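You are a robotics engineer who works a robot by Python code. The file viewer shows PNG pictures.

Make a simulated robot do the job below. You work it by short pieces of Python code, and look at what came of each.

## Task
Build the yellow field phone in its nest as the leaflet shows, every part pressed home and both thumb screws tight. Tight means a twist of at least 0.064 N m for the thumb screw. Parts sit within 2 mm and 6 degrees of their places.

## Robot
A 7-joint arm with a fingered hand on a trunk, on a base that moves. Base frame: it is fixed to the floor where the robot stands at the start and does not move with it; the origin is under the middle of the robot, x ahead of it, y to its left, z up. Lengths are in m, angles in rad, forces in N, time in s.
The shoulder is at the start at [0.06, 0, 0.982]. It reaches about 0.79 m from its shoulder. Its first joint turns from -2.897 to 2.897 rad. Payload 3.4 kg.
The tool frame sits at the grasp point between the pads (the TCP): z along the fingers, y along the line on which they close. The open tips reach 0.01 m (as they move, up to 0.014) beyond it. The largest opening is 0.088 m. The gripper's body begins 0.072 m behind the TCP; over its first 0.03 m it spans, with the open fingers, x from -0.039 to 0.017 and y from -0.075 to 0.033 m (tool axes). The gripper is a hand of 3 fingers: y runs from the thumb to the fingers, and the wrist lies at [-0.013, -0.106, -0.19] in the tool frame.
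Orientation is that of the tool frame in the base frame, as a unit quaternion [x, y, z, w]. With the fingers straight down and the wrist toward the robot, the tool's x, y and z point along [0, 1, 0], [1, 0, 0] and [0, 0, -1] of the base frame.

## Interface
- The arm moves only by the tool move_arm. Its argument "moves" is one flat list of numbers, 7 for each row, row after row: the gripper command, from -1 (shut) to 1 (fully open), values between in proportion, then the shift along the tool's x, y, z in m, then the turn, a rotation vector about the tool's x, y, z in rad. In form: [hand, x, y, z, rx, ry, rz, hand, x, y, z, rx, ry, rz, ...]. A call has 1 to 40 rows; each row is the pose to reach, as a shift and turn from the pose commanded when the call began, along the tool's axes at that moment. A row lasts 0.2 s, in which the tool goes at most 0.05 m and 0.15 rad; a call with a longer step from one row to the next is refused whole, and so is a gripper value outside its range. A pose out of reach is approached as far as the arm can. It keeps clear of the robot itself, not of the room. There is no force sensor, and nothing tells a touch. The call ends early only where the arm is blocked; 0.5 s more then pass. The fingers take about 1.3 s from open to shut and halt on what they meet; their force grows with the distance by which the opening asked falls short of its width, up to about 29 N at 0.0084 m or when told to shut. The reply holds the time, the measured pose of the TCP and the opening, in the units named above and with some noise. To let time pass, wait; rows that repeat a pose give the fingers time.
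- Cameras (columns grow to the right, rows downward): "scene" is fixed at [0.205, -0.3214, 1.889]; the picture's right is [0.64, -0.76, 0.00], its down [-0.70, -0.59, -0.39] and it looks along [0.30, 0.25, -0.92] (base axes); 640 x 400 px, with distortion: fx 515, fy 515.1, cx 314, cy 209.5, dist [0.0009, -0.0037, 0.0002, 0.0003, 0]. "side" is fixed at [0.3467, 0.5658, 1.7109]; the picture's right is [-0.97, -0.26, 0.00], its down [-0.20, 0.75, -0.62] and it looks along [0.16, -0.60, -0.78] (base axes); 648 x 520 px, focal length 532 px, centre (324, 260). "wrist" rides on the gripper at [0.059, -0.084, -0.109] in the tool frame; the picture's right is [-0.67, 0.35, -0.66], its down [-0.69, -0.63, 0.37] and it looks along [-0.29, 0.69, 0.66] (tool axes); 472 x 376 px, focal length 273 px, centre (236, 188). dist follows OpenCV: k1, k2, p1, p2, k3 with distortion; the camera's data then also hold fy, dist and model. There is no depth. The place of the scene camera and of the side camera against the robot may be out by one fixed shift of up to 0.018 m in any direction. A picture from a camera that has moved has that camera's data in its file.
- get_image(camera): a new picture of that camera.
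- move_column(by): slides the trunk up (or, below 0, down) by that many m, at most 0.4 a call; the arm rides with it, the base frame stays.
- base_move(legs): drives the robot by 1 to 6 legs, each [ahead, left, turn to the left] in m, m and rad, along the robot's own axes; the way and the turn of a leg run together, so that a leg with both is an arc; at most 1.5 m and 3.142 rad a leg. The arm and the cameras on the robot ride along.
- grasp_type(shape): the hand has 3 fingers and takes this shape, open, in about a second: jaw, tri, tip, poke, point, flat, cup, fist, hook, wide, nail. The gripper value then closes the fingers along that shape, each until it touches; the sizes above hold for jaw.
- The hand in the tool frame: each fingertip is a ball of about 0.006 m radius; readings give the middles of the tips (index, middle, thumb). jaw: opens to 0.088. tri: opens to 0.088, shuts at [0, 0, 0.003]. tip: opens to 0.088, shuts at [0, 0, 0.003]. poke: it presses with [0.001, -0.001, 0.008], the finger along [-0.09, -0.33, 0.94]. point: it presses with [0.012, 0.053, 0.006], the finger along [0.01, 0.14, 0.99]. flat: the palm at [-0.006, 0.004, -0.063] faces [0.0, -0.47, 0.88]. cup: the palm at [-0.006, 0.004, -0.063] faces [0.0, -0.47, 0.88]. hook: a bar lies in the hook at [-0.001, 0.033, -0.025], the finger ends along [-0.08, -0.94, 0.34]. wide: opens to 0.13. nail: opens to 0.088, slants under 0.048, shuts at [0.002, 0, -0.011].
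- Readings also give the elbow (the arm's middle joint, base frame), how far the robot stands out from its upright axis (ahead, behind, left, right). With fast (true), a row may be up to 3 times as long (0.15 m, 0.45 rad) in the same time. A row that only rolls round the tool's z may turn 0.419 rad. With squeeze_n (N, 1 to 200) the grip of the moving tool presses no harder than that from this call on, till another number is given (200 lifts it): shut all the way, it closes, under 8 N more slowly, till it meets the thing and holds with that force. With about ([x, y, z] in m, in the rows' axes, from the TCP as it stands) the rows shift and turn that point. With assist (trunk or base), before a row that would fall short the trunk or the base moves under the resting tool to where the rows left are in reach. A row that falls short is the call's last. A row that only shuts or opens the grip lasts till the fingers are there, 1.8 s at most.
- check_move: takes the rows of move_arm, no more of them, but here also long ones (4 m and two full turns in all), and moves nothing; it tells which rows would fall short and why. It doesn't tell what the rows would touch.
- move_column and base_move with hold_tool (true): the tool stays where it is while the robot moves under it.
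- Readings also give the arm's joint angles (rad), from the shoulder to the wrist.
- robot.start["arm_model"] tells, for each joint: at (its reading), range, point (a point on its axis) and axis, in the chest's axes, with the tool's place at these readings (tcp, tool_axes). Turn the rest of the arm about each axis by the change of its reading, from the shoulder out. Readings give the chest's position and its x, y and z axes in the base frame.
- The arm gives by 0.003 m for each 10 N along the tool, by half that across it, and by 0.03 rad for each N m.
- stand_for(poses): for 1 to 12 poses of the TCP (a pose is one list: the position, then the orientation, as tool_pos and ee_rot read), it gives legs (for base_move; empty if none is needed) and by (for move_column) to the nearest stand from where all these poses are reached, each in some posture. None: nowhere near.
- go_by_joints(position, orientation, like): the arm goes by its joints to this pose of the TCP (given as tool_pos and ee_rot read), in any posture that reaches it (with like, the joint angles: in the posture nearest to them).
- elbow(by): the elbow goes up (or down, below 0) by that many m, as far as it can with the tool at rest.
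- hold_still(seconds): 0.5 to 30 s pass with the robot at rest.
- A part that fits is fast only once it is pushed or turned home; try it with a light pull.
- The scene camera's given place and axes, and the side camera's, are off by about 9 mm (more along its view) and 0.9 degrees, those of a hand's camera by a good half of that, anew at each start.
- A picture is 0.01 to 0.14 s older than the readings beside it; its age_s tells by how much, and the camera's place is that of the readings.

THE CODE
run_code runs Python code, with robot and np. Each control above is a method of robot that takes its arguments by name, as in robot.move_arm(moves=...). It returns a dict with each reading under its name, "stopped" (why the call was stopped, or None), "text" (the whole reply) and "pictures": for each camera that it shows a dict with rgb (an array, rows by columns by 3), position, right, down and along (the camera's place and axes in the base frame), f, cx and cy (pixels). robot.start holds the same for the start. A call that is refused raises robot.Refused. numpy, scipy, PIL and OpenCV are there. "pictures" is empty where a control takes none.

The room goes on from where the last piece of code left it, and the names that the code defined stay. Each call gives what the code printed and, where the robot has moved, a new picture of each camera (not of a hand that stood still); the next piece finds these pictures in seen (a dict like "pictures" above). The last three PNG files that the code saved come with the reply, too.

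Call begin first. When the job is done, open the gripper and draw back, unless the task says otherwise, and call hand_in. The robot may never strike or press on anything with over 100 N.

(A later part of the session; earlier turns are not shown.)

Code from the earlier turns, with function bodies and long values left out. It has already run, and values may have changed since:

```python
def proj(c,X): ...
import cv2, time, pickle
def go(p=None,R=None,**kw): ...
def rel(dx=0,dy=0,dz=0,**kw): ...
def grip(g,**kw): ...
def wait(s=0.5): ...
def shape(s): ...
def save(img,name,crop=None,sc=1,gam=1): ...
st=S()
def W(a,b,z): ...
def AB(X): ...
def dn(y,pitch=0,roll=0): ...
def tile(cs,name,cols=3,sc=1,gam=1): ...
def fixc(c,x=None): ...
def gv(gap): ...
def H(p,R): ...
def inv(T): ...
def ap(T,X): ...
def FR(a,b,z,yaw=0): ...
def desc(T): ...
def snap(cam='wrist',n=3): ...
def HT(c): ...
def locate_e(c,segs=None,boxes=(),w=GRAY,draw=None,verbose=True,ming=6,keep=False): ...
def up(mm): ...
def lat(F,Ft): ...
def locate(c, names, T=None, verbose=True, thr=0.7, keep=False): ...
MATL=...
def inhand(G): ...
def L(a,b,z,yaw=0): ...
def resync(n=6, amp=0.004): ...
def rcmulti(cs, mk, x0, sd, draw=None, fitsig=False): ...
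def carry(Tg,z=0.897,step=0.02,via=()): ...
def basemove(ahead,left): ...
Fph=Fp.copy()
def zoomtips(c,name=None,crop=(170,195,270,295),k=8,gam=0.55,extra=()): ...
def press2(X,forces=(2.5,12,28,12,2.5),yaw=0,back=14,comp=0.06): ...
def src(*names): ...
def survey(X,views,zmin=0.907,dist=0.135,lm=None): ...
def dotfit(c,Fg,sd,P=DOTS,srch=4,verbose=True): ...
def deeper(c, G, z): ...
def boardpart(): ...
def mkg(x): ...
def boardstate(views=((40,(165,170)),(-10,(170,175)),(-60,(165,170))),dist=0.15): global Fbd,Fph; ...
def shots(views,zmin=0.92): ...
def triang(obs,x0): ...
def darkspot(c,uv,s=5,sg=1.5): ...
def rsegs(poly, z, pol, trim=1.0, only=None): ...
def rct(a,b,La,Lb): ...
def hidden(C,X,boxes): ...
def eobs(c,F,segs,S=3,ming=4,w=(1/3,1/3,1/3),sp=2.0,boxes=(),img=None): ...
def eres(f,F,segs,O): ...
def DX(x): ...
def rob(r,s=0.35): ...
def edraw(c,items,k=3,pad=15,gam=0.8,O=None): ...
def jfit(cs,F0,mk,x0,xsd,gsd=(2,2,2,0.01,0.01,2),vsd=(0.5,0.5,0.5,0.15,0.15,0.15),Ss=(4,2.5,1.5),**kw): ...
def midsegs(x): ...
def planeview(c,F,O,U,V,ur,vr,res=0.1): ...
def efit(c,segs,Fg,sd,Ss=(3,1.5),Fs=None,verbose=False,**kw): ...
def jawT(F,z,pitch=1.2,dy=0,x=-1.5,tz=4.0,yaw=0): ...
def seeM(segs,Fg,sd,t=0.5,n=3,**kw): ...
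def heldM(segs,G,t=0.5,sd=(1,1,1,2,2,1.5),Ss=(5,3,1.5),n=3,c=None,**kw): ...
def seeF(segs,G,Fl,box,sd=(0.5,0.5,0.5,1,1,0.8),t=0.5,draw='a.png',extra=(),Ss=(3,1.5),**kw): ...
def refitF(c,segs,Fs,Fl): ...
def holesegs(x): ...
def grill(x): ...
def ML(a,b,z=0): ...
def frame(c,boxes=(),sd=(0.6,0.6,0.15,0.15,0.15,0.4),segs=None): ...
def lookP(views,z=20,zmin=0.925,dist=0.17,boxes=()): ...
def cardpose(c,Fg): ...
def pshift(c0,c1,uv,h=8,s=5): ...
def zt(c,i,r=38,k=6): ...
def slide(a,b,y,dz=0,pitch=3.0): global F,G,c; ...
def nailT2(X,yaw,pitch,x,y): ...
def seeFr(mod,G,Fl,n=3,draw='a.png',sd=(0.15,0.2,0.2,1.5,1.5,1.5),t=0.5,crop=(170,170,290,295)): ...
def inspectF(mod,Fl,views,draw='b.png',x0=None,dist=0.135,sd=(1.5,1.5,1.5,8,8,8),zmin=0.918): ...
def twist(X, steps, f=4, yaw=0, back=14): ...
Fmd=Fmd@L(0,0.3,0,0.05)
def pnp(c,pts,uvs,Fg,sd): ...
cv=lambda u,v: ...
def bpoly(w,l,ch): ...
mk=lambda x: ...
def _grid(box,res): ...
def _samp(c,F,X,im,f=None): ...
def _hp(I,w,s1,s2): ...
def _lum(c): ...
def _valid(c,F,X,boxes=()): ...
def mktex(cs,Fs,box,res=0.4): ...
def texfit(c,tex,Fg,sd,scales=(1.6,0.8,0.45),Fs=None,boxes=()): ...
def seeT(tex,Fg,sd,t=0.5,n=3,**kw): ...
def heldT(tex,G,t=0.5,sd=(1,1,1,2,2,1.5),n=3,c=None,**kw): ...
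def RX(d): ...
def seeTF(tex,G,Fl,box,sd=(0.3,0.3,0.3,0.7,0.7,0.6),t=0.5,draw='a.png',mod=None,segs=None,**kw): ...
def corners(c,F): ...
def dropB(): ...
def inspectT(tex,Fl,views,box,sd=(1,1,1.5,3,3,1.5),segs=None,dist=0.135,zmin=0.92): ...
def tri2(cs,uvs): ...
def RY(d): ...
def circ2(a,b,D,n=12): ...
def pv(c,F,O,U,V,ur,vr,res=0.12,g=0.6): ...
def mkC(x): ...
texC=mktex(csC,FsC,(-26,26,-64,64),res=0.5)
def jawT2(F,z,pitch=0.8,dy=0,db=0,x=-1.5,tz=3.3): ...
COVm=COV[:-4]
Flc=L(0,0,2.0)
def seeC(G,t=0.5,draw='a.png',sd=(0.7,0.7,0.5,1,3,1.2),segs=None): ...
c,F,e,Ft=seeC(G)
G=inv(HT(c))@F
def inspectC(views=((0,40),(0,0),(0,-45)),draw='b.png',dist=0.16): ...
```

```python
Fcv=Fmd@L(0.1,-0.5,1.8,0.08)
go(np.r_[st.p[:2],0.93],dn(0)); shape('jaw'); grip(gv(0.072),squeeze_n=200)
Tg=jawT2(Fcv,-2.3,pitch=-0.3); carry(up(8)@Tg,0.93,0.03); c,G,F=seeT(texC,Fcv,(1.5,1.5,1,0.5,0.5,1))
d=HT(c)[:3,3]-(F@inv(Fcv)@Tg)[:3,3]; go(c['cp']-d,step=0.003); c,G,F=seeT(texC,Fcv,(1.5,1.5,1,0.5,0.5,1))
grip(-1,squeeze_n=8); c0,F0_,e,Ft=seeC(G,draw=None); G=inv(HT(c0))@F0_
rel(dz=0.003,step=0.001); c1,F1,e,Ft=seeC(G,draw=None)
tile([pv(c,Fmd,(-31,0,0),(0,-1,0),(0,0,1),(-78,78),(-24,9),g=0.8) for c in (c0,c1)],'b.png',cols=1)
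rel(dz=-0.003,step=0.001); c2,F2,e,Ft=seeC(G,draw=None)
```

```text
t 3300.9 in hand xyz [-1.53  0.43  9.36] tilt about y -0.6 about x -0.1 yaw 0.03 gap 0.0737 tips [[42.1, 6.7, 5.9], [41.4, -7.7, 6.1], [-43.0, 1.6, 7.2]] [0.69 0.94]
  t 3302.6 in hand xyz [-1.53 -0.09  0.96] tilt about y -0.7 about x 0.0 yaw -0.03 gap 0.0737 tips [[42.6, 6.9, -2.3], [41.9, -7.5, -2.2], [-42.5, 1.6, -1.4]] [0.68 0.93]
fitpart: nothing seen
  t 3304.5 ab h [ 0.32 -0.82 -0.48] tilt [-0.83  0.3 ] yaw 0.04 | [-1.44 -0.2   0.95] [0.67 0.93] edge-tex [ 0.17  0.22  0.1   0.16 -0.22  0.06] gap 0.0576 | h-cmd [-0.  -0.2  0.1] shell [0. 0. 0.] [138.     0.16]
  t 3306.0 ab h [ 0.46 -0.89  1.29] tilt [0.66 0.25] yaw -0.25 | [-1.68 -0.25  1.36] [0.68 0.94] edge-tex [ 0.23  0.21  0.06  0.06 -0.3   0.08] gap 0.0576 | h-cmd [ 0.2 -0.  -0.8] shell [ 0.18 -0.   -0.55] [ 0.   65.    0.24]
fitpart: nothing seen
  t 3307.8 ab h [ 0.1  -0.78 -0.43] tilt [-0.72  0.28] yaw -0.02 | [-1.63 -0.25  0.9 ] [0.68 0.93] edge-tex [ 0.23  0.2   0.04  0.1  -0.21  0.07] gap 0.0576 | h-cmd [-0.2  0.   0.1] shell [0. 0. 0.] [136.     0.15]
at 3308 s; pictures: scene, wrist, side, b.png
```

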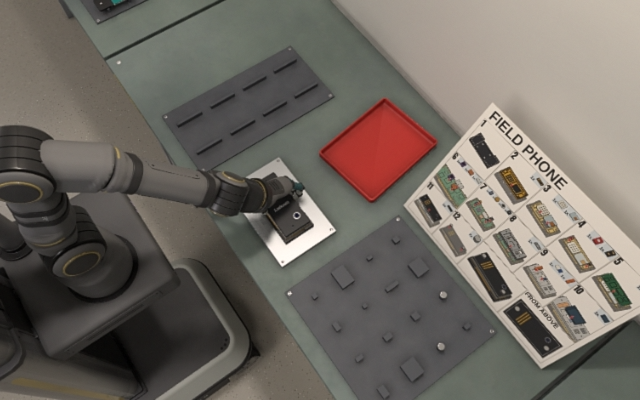

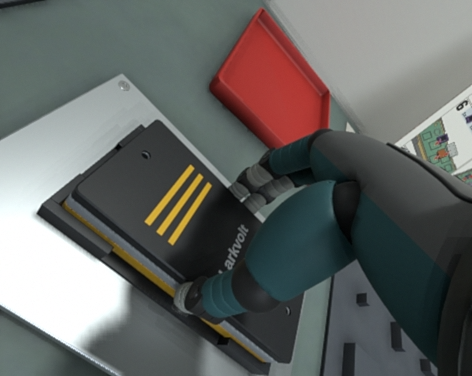

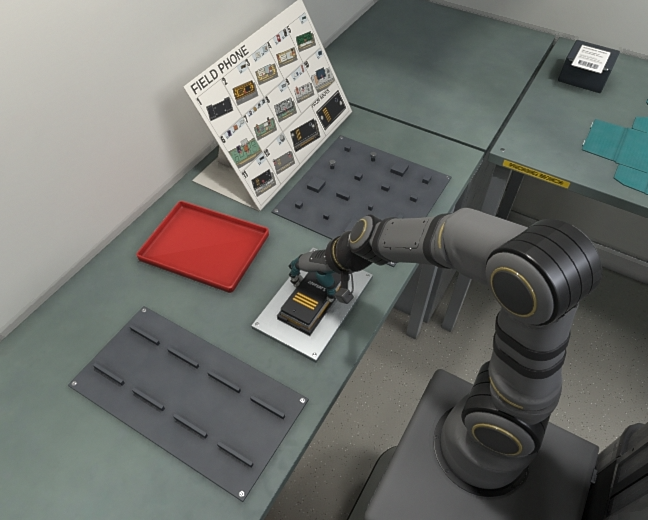

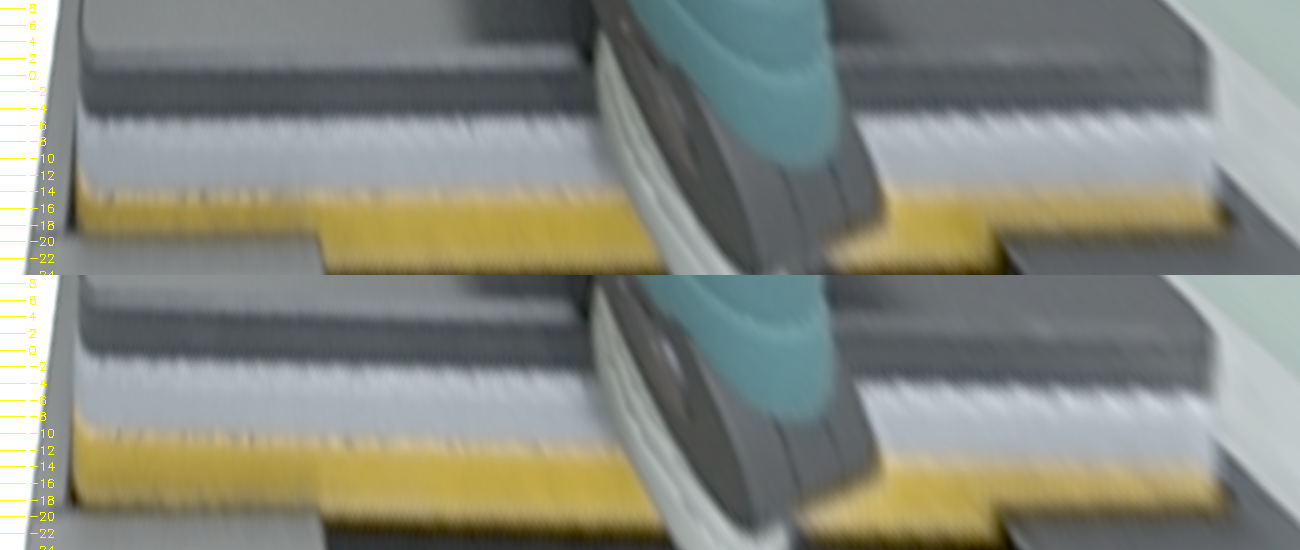

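```python
grip(gv(0.072),squeeze_n=200); rel(dz=0.012,step=0.004); rel(dz=0.025,step=0.012)
shape('tip'); grip(gv(0.03),squeeze_n=200)
cs=inspectC(views=((0,30),(0,-10)))
go(np.r_[st.p[:2],0.965],dn(0)); go(np.r_[(W(560,250,0)/1e3)[:2],0.965],dn(0))
basemove(-0.01,-0.33); print(st.last['joint angles'])
```

```text
[-0.45 -0.27 -0.4   0.2  -0.19  0.02] [156.     0.12]
   [-0.15 -0.4  -0.39 -0.17  0.21  0.08] [157.     0.16]
  mean [-0.3  -0.34 -0.39  0.01  0.01  0.05]
base None [ 0.0389 -0.0831  1.0142]
 t 3323.8 p [ 0.5101 -0.2203  0.9649] ypr [-15.27   0.25  -0.05] err mm [ 0.2 -0.1  0.1] rot mrad [-4. -1. -0.] gap 0.0308 stop None
[-0.112, 0.084, -0.143, 1.984, 0.068, 0.428, -0.08]
at 3324 s; pictures: scene, wrist, side, b.png
```

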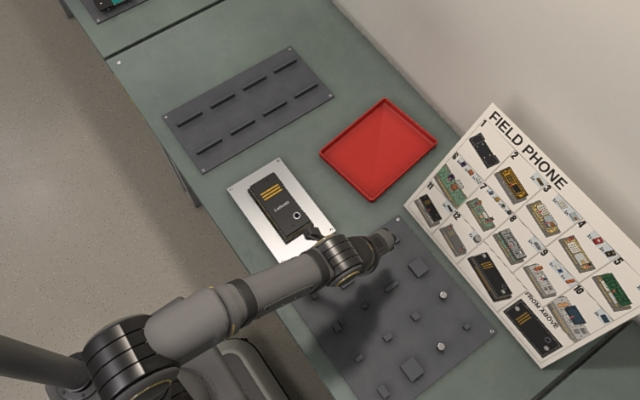

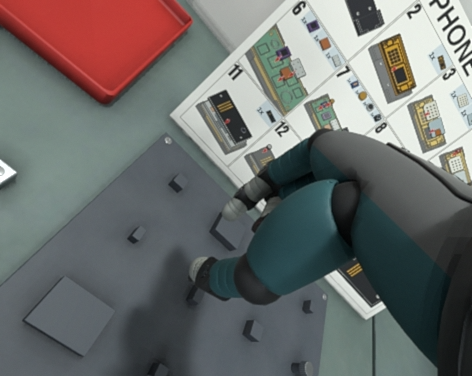

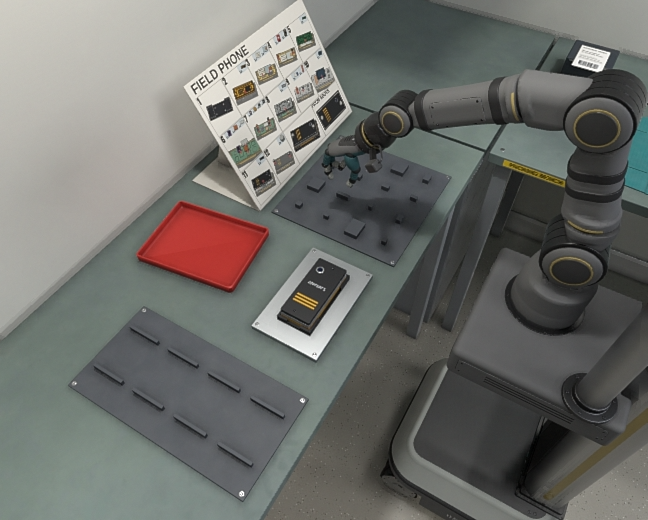

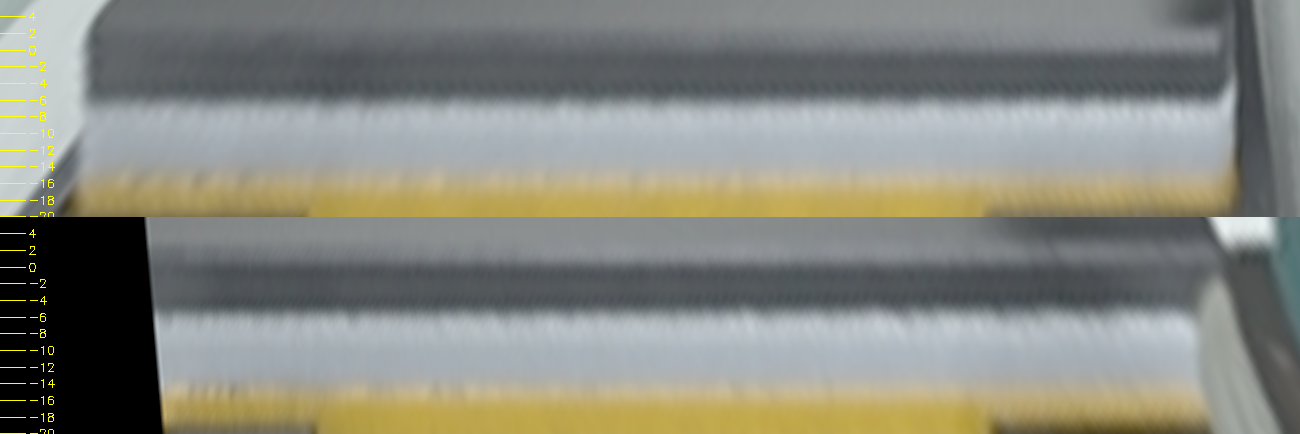

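```python
resync()
XA=W(570.5,-282,872)/1e3; XB=W(646,-208,872)/1e3
csS=survey(XA,[(-50,(165,170)),(-5,(165,170)),(35,(165,170))],zmin=0.90,dist=0.11)
csS+=survey(XA,[(-10,(215,110))],zmin=0.895,dist=0.17)
def crop(c,X,r=30,k=8,g=0.7):
    uv=proj(fixc(c),X[None])[0,:2].round().astype(int); im=np.clip(c['rgb'][max(0,uv[1]-r):uv[1]+r,max(0,uv[0]-r):uv[0]+r],0,255).astype(np.uint8)
    return (255*(cv2.resize(im,None,fx=k,fy=k,interpolation=cv2.INTER_CUBIC)/255)**g).astype(np.uint8)
tile([crop(c,XA,40,5) for c in csS],'b.png',cols=4)
```

```text
resync [-0.05 -0.49  0.29] [-1.9 -3.6 -0.5]
  hand abz [ 518.79 -292.85  901.05] vs cmd [0.39 0.67 0.03] vs read [ 0.2 -0.   0.3] rot [ 0.06 -0.15  0.14] ms1
  hand abz [ 542.44 -327.35  899.69] vs cmd [ 0.63 -0.36 -1.32] vs read [0.1 0.3 0.1] rot [0.1  0.1  0.14] ms1
fitobj: nothing seen
  hand abz [ 463.05 -315.37  895.77] vs cmd [-0.73 -1.14  0.03] vs read [ 0.2  0.7 -0. ] rot [-0.15 -0.21  0.16] ms1
at 3341 s; pictures: scene, wrist, side, b.png
```

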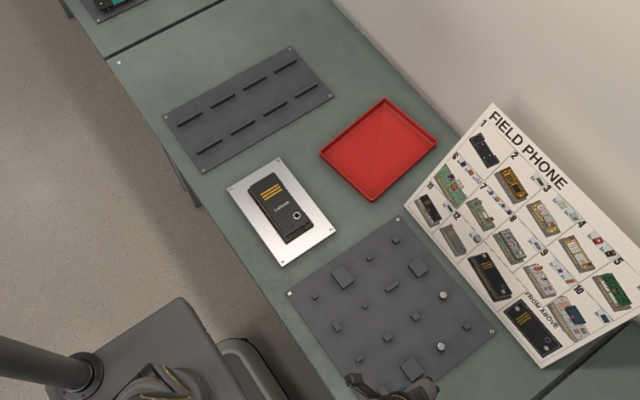

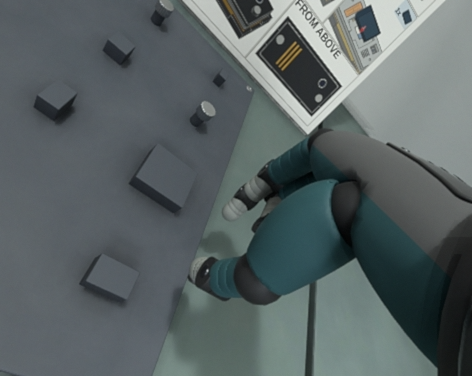

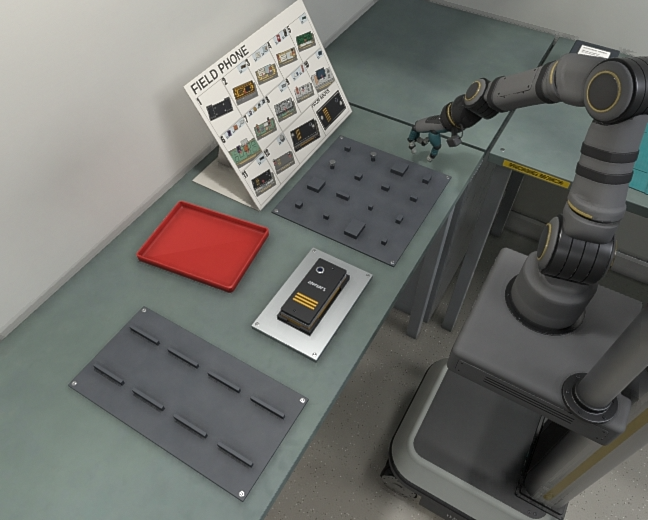

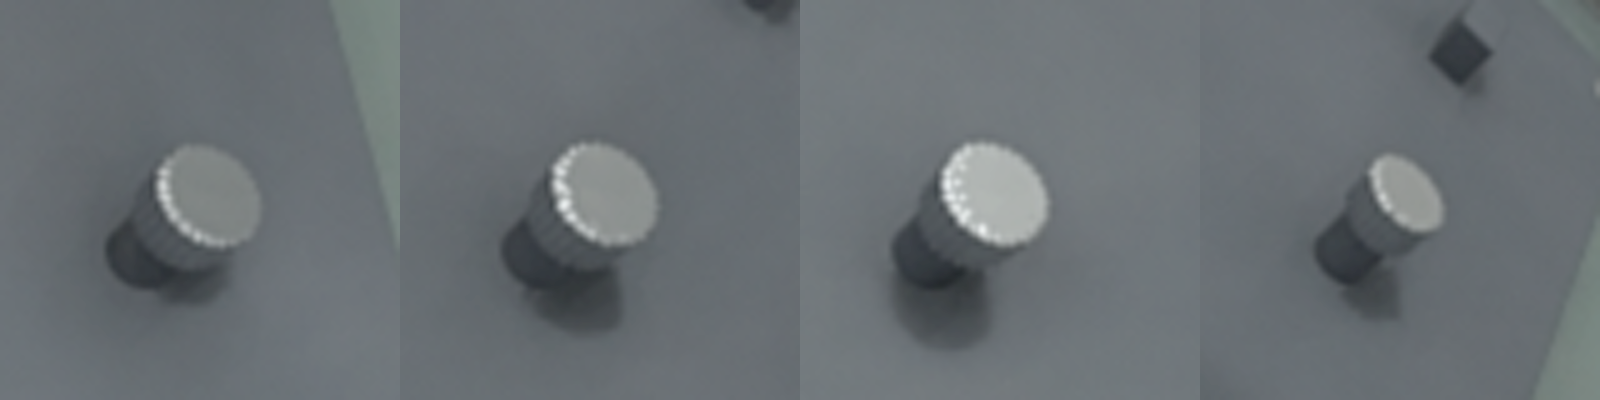

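```python
FA=FR(570.5,-282,876,0)
mk=lambda x:(FA@L(x[0],x[1],x[2]),dict(poly=circ2(0,0,11+x[3],20),t=8+x[4]))
x,FA,ms,_=rcmulti(csS,mk,np.zeros(5),[3,3,3,3,3]); print(desc(FA),11+x[3],ms['t'])
ims=[]
for c in csS:
    f=fixc(c); im=crop(c,XA,30,7); uv0=proj(f,XA[None])[0,:2].round().astype(int)-30
    for z,D,col in ((0,11+x[3],(255,0,255)),(-ms['t'],11+x[3],(0,255,255)),(853.75-FA[2,3]*1e3,8,(255,255,0))):
        P=proj(f,ap(FA,np.c_[circ2(0,0,D,30),np.full(30,z)]/1e3))[:,:2]; cv2.polylines(im,[(((P-uv0+0.5)*7-0.5)*16).astype(np.int32)],True,col,1,cv2.LINE_AA,4)
    ims.append(im)
tile(ims,'b.png',cols=4); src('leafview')
```

```text
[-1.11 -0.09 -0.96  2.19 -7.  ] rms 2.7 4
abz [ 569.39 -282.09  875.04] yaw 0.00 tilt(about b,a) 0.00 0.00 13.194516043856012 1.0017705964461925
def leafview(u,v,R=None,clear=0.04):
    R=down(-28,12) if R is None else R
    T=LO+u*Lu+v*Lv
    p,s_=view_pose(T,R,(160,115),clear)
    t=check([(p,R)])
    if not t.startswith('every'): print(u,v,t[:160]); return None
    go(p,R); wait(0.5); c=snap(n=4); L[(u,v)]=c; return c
at 3341 s; pictures: b.png
```

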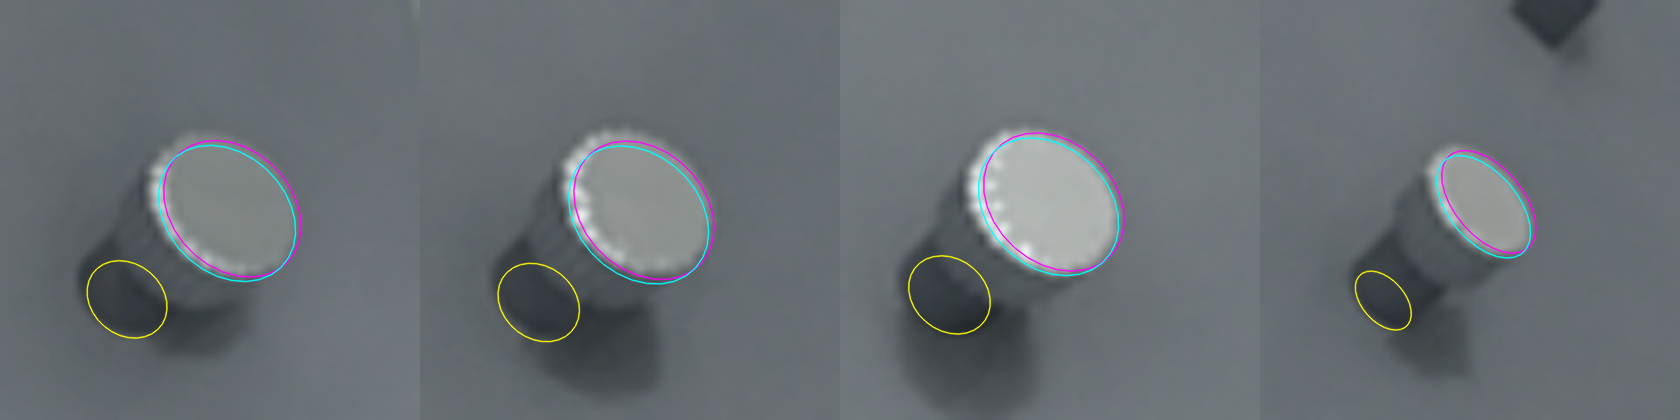

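```python
mkS=lambda x:rsegs(circ2(0,0,x[0],16),0,1,0.2)
xs,FA,FsS,_=jfit(csS,FR(569.4,-281.8,875.3,0),mkS,[14],[1],gsd=(2,2,2,0.001,0.001,0.001),vsd=(0.3,0.3,0.3,0.02,0.02,0.02),Ss=(2.5,1.5),ming=3,sp=1.0)
def drawS(c,F,X,rings,r=30,k=7,g=0.6):
    f=fixc(c); im=crop(c,X,r,k,g); uv0=np.maximum(proj(f,X[None])[0,:2].round().astype(int)-r,0)
    for z,D,col in rings:
        P=proj(f,ap(F,np.c_[circ2(0,0,D,30),np.full(30,z)]/1e3))[:,:2]; cv2.polylines(im,[(((P-uv0+0.5)*k-0.5)*16).astype(np.int32)],True,col,1,cv2.LINE_AA,4)
    return im
zb=853.75-FA[2,3]*1e3
tile([drawS(c,F,XA,[(0,xs[0],(255,0,255)),(-9,14,(0,255,255)),(zb,10,(255,255,0))]) for c,F in zip(csS,FsS)],'b.png',cols=4)
# side view of the head in the vertical plane across the line of sight
ims=[]
for c,F in zip(csS,FsS):
    C=ap(inv(F),np.array(fixc(c)['position'])); n=np.r_[C[:2]/np.linalg.norm(C[:2]),0]; ims.append(pv(c,F,n*7,(-n[1],n[0],0),(0,0,1),(-12,12),(-24,6),res=0.07,g=0.8))
tile(ims,'c.png',cols=4)
```

```text
x [13.9] n 128 mad 0.11 views [[0.3, -0.2, 0.2], [0.3, 0.2, 0.2], [-0.5, -0.0, -0.4], [-0.1, 0.0, -0.1]]
abz [ 569.69 -281.42  874.18] yaw -0.00 tilt(about b,a) -0.00 -0.00
at 3341 s; pictures: b.png, c.png
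```

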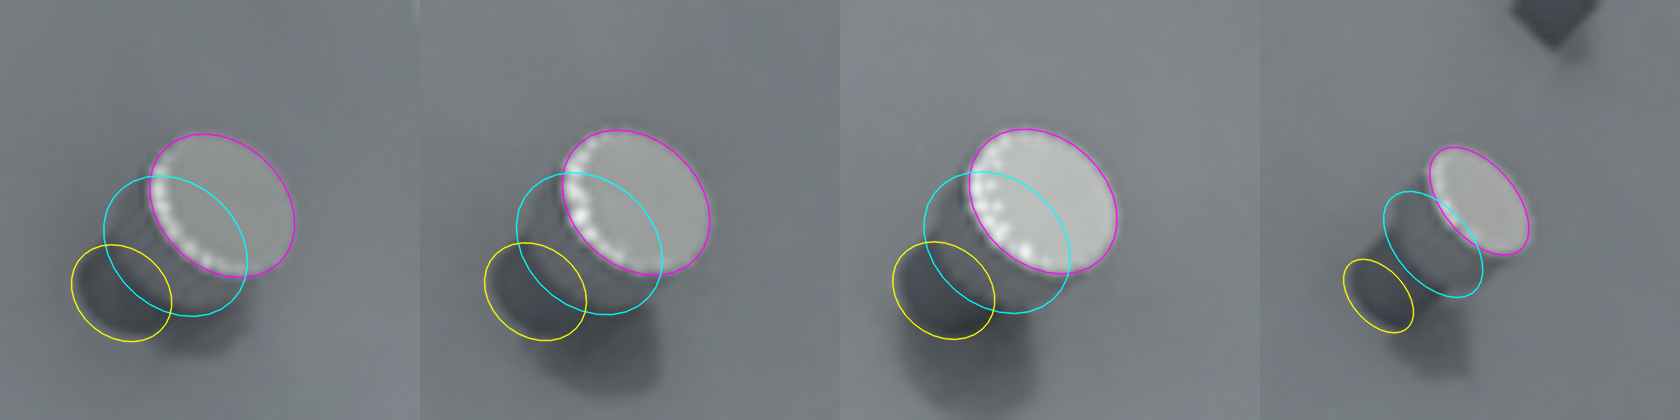

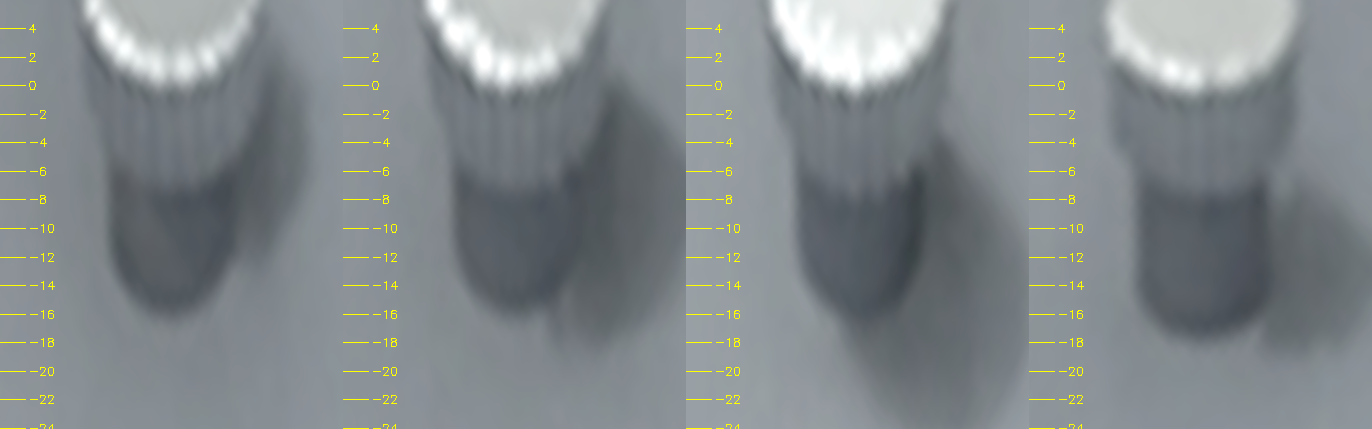

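```python
FA=FA@L(0,0,0.2)
go(np.r_[st.p[:2],0.92],dn(0))
ims=[]
for sh_ in ('tri','jaw'):
    shape(sh_)
    for g_ in (0.034,0.026,0.018,0.012,0.006):
        grip(gv(g_),squeeze_n=200); wait(0.5); c=snap(n=1); print(sh_,g_,st.last['finger_gap'],(c['tips']*1e3).round(1).tolist())
        if g_ in (0.026,0.012): ims.append(zoomtips(c,crop=(170,160,300,300),k=3,gam=0.7))
tile(ims,'b.png',cols=4)
```

```text
tri 0.034 0.0342 [[7.2, 22.5, 4.1], [-8.0, 23.2, 4.1], [0.1, -23.6, 2.1]]
tri 0.026 0.0247 [[7.6, 19.2, 4.1], [-8.0, 19.2, 3.0], [-0.7, -20.3, 2.6]]
tri 0.018 0.0169 [[7.4, 14.8, 4.4], [-6.6, 15.0, 2.9], [-0.3, -16.0, 2.5]]
tri 0.012 0.0133 [[6.7, 12.1, 2.2], [-7.0, 11.7, 4.1], [0.1, -12.8, 1.7]]
tri 0.006 0.0057 [[6.9, 8.8, 4.1], [-6.8, 9.1, 2.9], [-0.4, -9.5, 2.9]]
jaw 0.034 0.0344 [[4.5, 23.0, 3.0], [-8.4, 22.9, 3.8], [0.2, -22.6, 2.1]]
jaw 0.026 0.0248 [[4.2, 19.5, 2.8], [-8.7, 19.1, 2.6], [0.2, -20.3, 2.7]]
jaw 0.018 0.0172 [[4.4, 14.9, 4.4], [-8.8, 15.3, 3.6], [-1.1, -16.2, 2.8]]
jaw 0.012 0.0114 [[5.2, 11.8, 3.4], [-9.4, 11.8, 2.6], [0.5, -12.2, 3.1]]
jaw 0.006 0.0072 [[4.8, 8.6, 3.5], [-9.3, 8.7, 3.6], [-0.1, -9.5, 2.6]]
at 3361 s; pictures: scene, wrist, side, b.png
```

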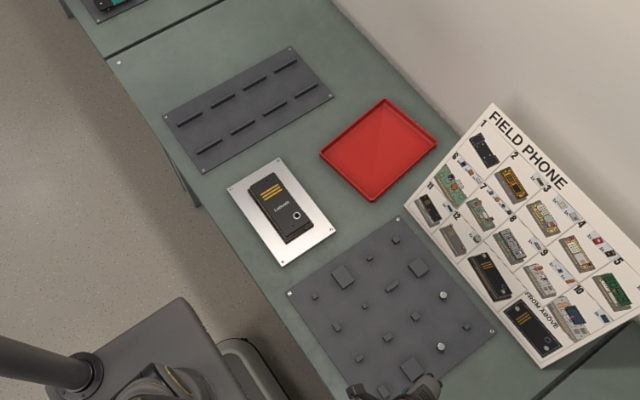

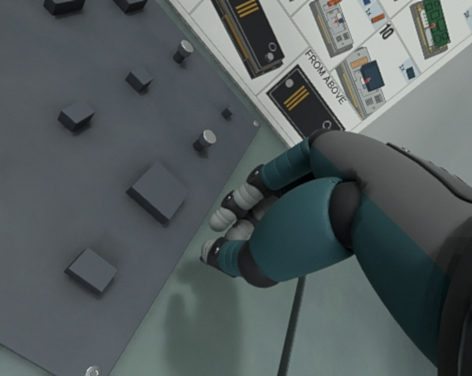

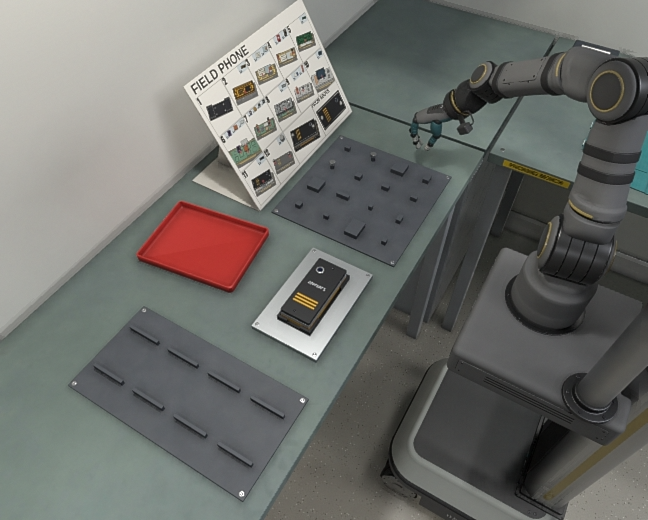

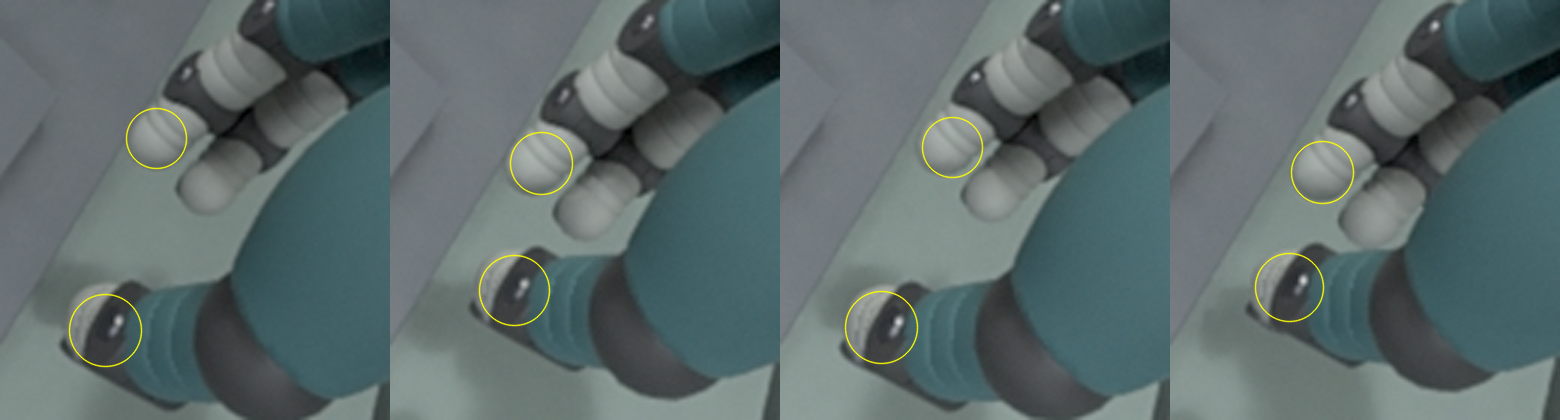

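```python
shape('tri'); grip(gv(0.023),squeeze_n=200)
GC=np.array([0,0.7,2.9]); SEG=mkS([13.9])
def triT(X,yaw,pitch=2.0):
    R=dn(yaw,pitch); return H(np.array(X)-R@GC/1e3,R)
def seeS(Fg,sd=(1.5,1.5,0.3,0.01,0.01,0.001),t=0.5,lm=False,Ss=(4,2.5,1.5)):
    wait(t); c=snap(n=3)
    if lm: locate(c,MATL,verbose=False)
    F=efit(c,SEG,Fg,sd,Ss=Ss,ming=3,sp=1.0); G=inv(HT(c))@F
    print('  t',st.last['time_s'],inhand(G),'gap',st.last['finger_gap'],'tips',(ap(inv(G),c['tips'])*1e3).round(1).tolist(),np.round(st.fq,2)); return c,G,F
Tg=triT(FA[:3,3]-[0,0,0.0035],0)
carry(up(12)@Tg,0.92,0.04); c,G,F=seeS(FA,lm=True)
save(drawS(c,F,F[:3,3],[(0,13.9,(255,0,255)),(-8,14,(0,255,255))],r=60,k=7),'a.png')
```

```text
fitobj: nothing seen
  t 3367.7 in hand xyz [ 0.45  0.07 11.05] tilt about y 0.1 about x 2.0 gap 0.023 tips [[16.5, 5.7, 9.1], [16.3, -7.8, 8.6], [-18.1, -0.4, 8.2]] [18.    0.15]
at 3368 s; pictures: scene, wrist, side, a.png
```

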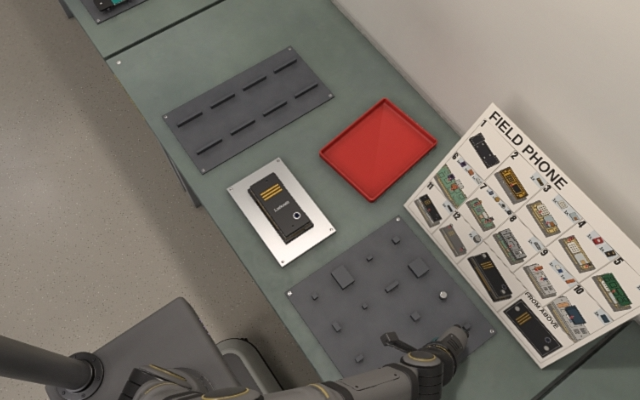

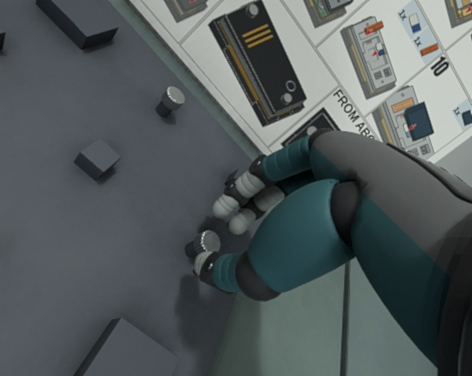

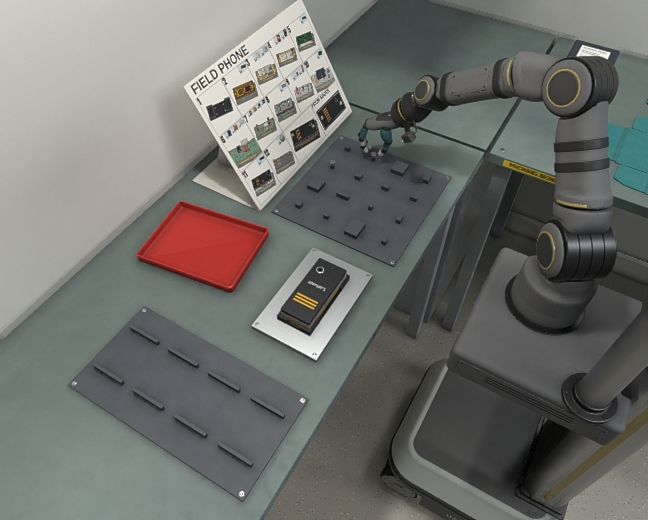

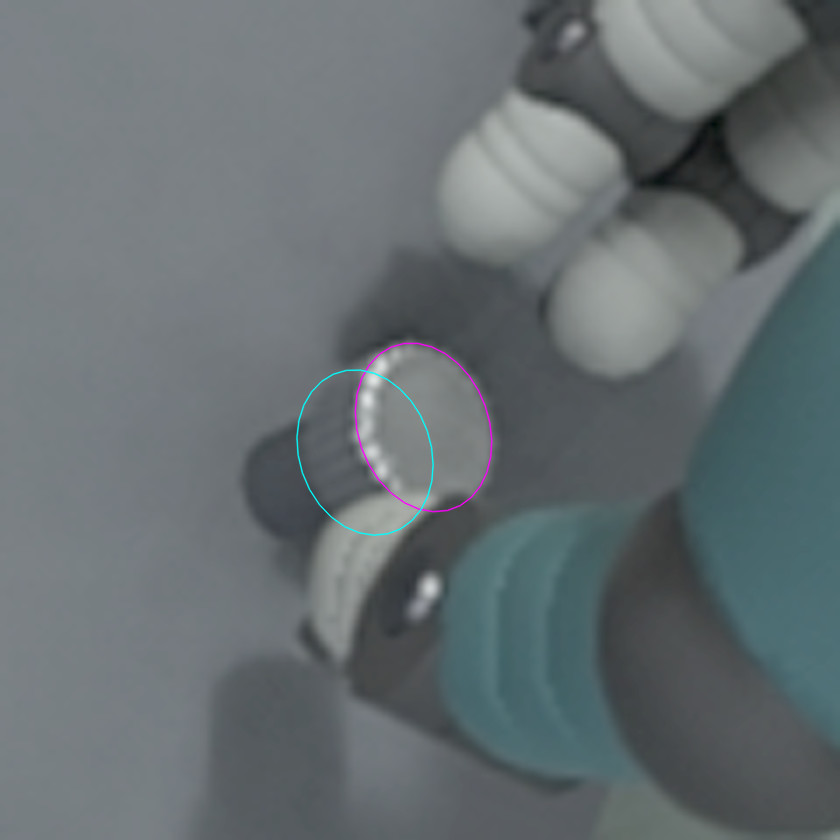

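```python
d=(F[:3,3]-(HT(c)@inv(Tg)@FA)[:3,3]); print((AB(d)*1e3).round(2))
go(c['cp']+d,step=0.003); c,G,F=seeS(FA)
def heldS(G,t=0.5,sd=(1,1,0.7,3,3,0.001)):
    wait(t); c=snap(n=3); F=efit(c,SEG,HT(c)@G,sd,Ss=(3,1.5),ming=3,sp=1.0); G=inv(HT(c))@F
    print('  t',st.last['time_s'],inhand(G),'gap',st.last['finger_gap'],'tips',(ap(inv(G),c['tips'])*1e3).round(1).tolist(),np.round(st.fq,2))
    ims.append(drawS(c,F,F[:3,3],[(0,13.9,(255,0,255)),(-8,14,(0,255,255))],r=42,k=6)); return c,G,F
ims=[]
grip(-1,squeeze_n=6); c,G,F=heldS(G)
rel(dz=0.007,step=0.002); c,G,F=heldS(G)
rel(dz=0.012,step=0.003); c,G,F=heldS(G)
tile(ims,'a.png',cols=3)
```

```text
[ -0.35   0.43 -11.67]
  t 3369.4 in hand xyz [ 0.34  0.92 -0.75] tilt about y 0.1 about x 2.0 gap 0.023 tips [[16.1, 5.8, -2.7], [15.8, -7.7, -3.2], [-18.5, -0.3, -3.6]] [11.    0.12]
efit: nothing
  t 3371.2 in hand xyz [ 0.34  0.92 -0.75] tilt about y 0.1 about x 2.0 gap 0.0077 tips [[6.7, 6.2, -3.1], [8.1, -7.3, -4.6], [-12.4, -0.6, -3.0]] [0 0]
efit: nothing
  t 3372.9 in hand xyz [ 0.34  0.92 -0.75] tilt about y 0.1 about x 2.0 gap 0.0068 tips [[6.7, 6.2, -3.1], [8.1, -7.3, -4.6], [-12.9, -0.4, -4.4]] [0 0]
efit: nothing
  t 3374.6 in hand xyz [ 0.34  0.92 -0.75] tilt about y 0.1 about x 2.0 gap 0.0068 tips [[6.7, 6.2, -3.1], [8.1, -7.3, -4.6], [-12.9, -0.4, -4.4]] [0 0]
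at 3375 s; pictures: scene, wrist, side, a.png
```

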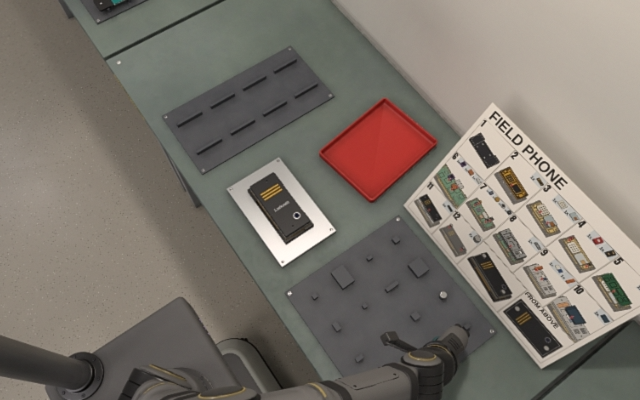

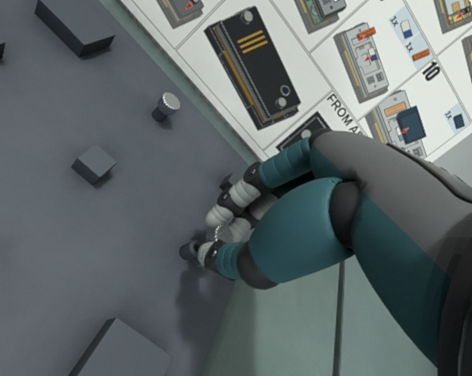

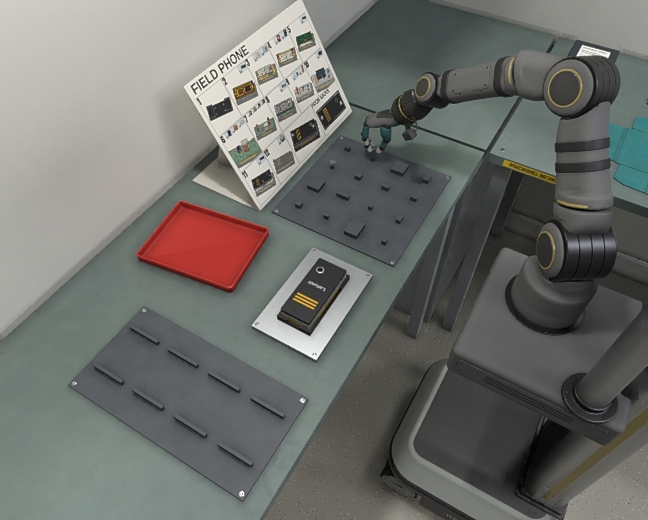

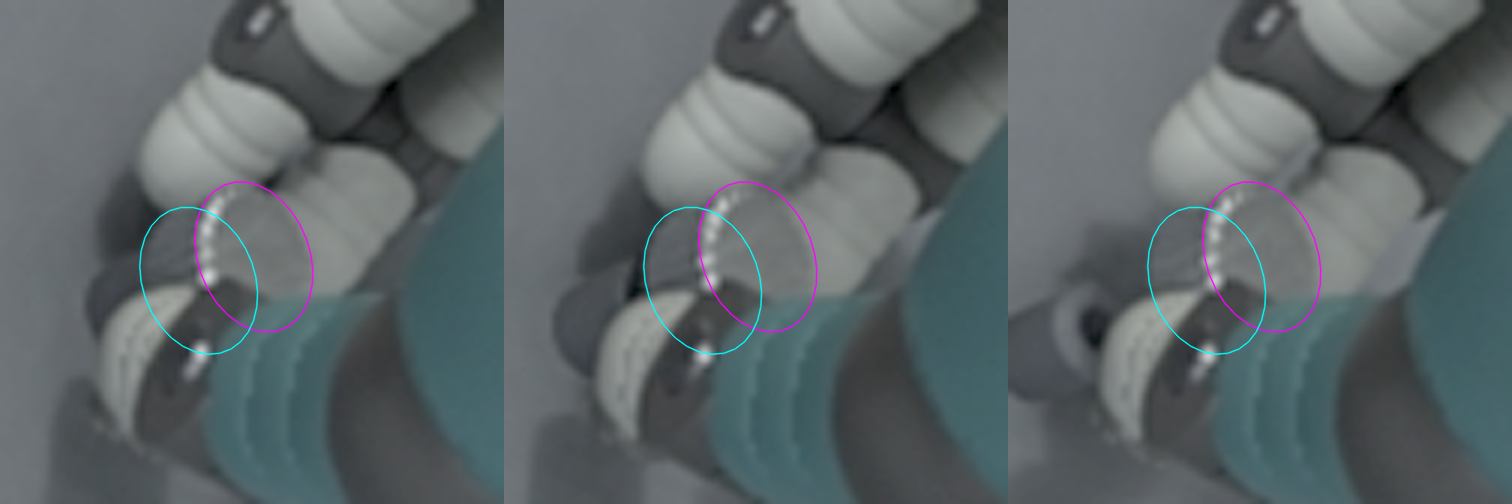

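```python
GS=G.copy(); cS0=c
go(np.r_[st.p[:2],0.945],step=0.02); go(np.r_[(W(500,-130,0)/1e3)[:2],0.945],step=0.03)
basemove(-0.04,0.21); resync()
ims=[]; c,G,F=heldS(GS); tile(ims,'a.png',cols=3); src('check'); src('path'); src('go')
```

```text
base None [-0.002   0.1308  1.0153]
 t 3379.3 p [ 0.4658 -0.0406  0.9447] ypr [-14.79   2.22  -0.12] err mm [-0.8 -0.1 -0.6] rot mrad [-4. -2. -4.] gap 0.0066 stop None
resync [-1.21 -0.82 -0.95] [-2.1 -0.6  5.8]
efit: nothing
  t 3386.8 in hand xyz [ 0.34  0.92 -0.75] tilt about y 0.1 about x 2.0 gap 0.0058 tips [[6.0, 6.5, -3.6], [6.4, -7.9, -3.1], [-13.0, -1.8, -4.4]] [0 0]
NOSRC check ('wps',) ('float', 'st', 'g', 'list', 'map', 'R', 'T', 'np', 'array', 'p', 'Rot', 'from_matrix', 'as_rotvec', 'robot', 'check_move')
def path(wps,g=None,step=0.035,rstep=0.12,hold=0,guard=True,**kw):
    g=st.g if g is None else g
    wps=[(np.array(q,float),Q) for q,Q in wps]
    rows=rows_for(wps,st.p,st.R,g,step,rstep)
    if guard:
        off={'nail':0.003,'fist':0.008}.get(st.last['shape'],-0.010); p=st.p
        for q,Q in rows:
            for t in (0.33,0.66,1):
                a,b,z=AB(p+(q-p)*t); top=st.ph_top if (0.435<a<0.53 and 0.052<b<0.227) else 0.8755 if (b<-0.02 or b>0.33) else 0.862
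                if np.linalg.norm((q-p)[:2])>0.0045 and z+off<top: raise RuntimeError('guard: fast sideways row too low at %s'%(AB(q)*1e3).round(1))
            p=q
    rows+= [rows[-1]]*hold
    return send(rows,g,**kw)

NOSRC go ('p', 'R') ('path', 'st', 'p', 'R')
at 3387 s; pictures: scene, wrist, side, a.png
```

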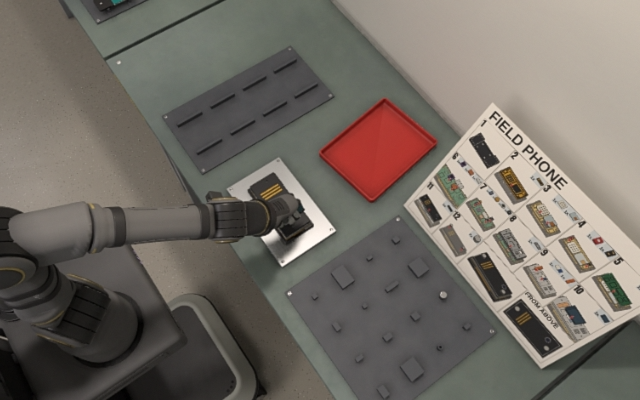

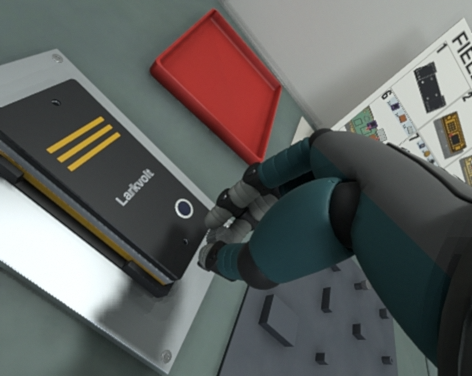

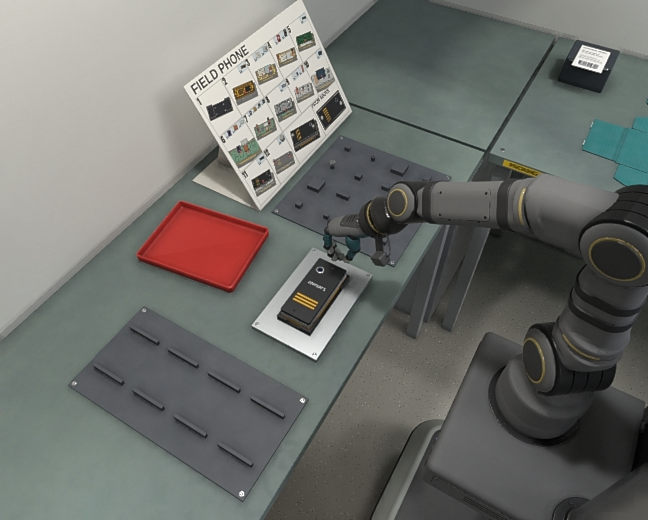

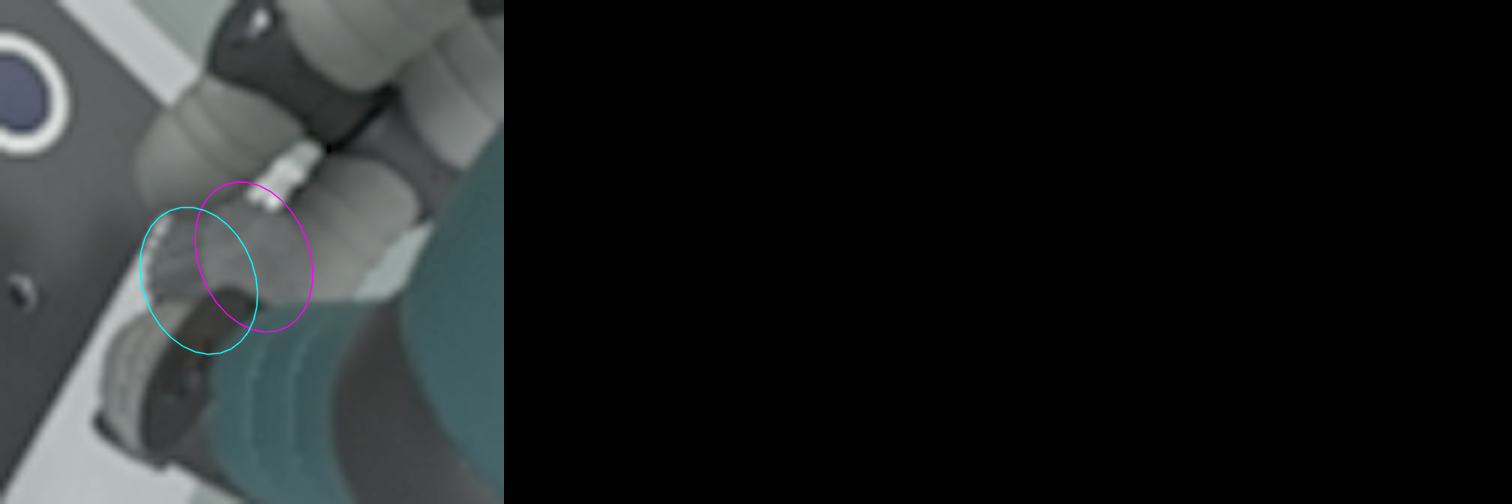

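```python
def zoomS(c,box=(190,200,255,265),k=11,lo=None):
    im=c['rgb'][box[1]:box[3],box[0]:box[2]].astype(np.float32); a,b=np.percentile(im,[1,97]); im=np.clip((im-a)/(b-a),0,1)**0.75*255
    return cv2.resize(im.astype(np.uint8),None,fx=k,fy=k,interpolation=cv2.INTER_CUBIC)
tile([zoomS(cS0),zoomS(c)],'a.png',cols=2)
```

```text
at 3387 s; pictures: a.png
```

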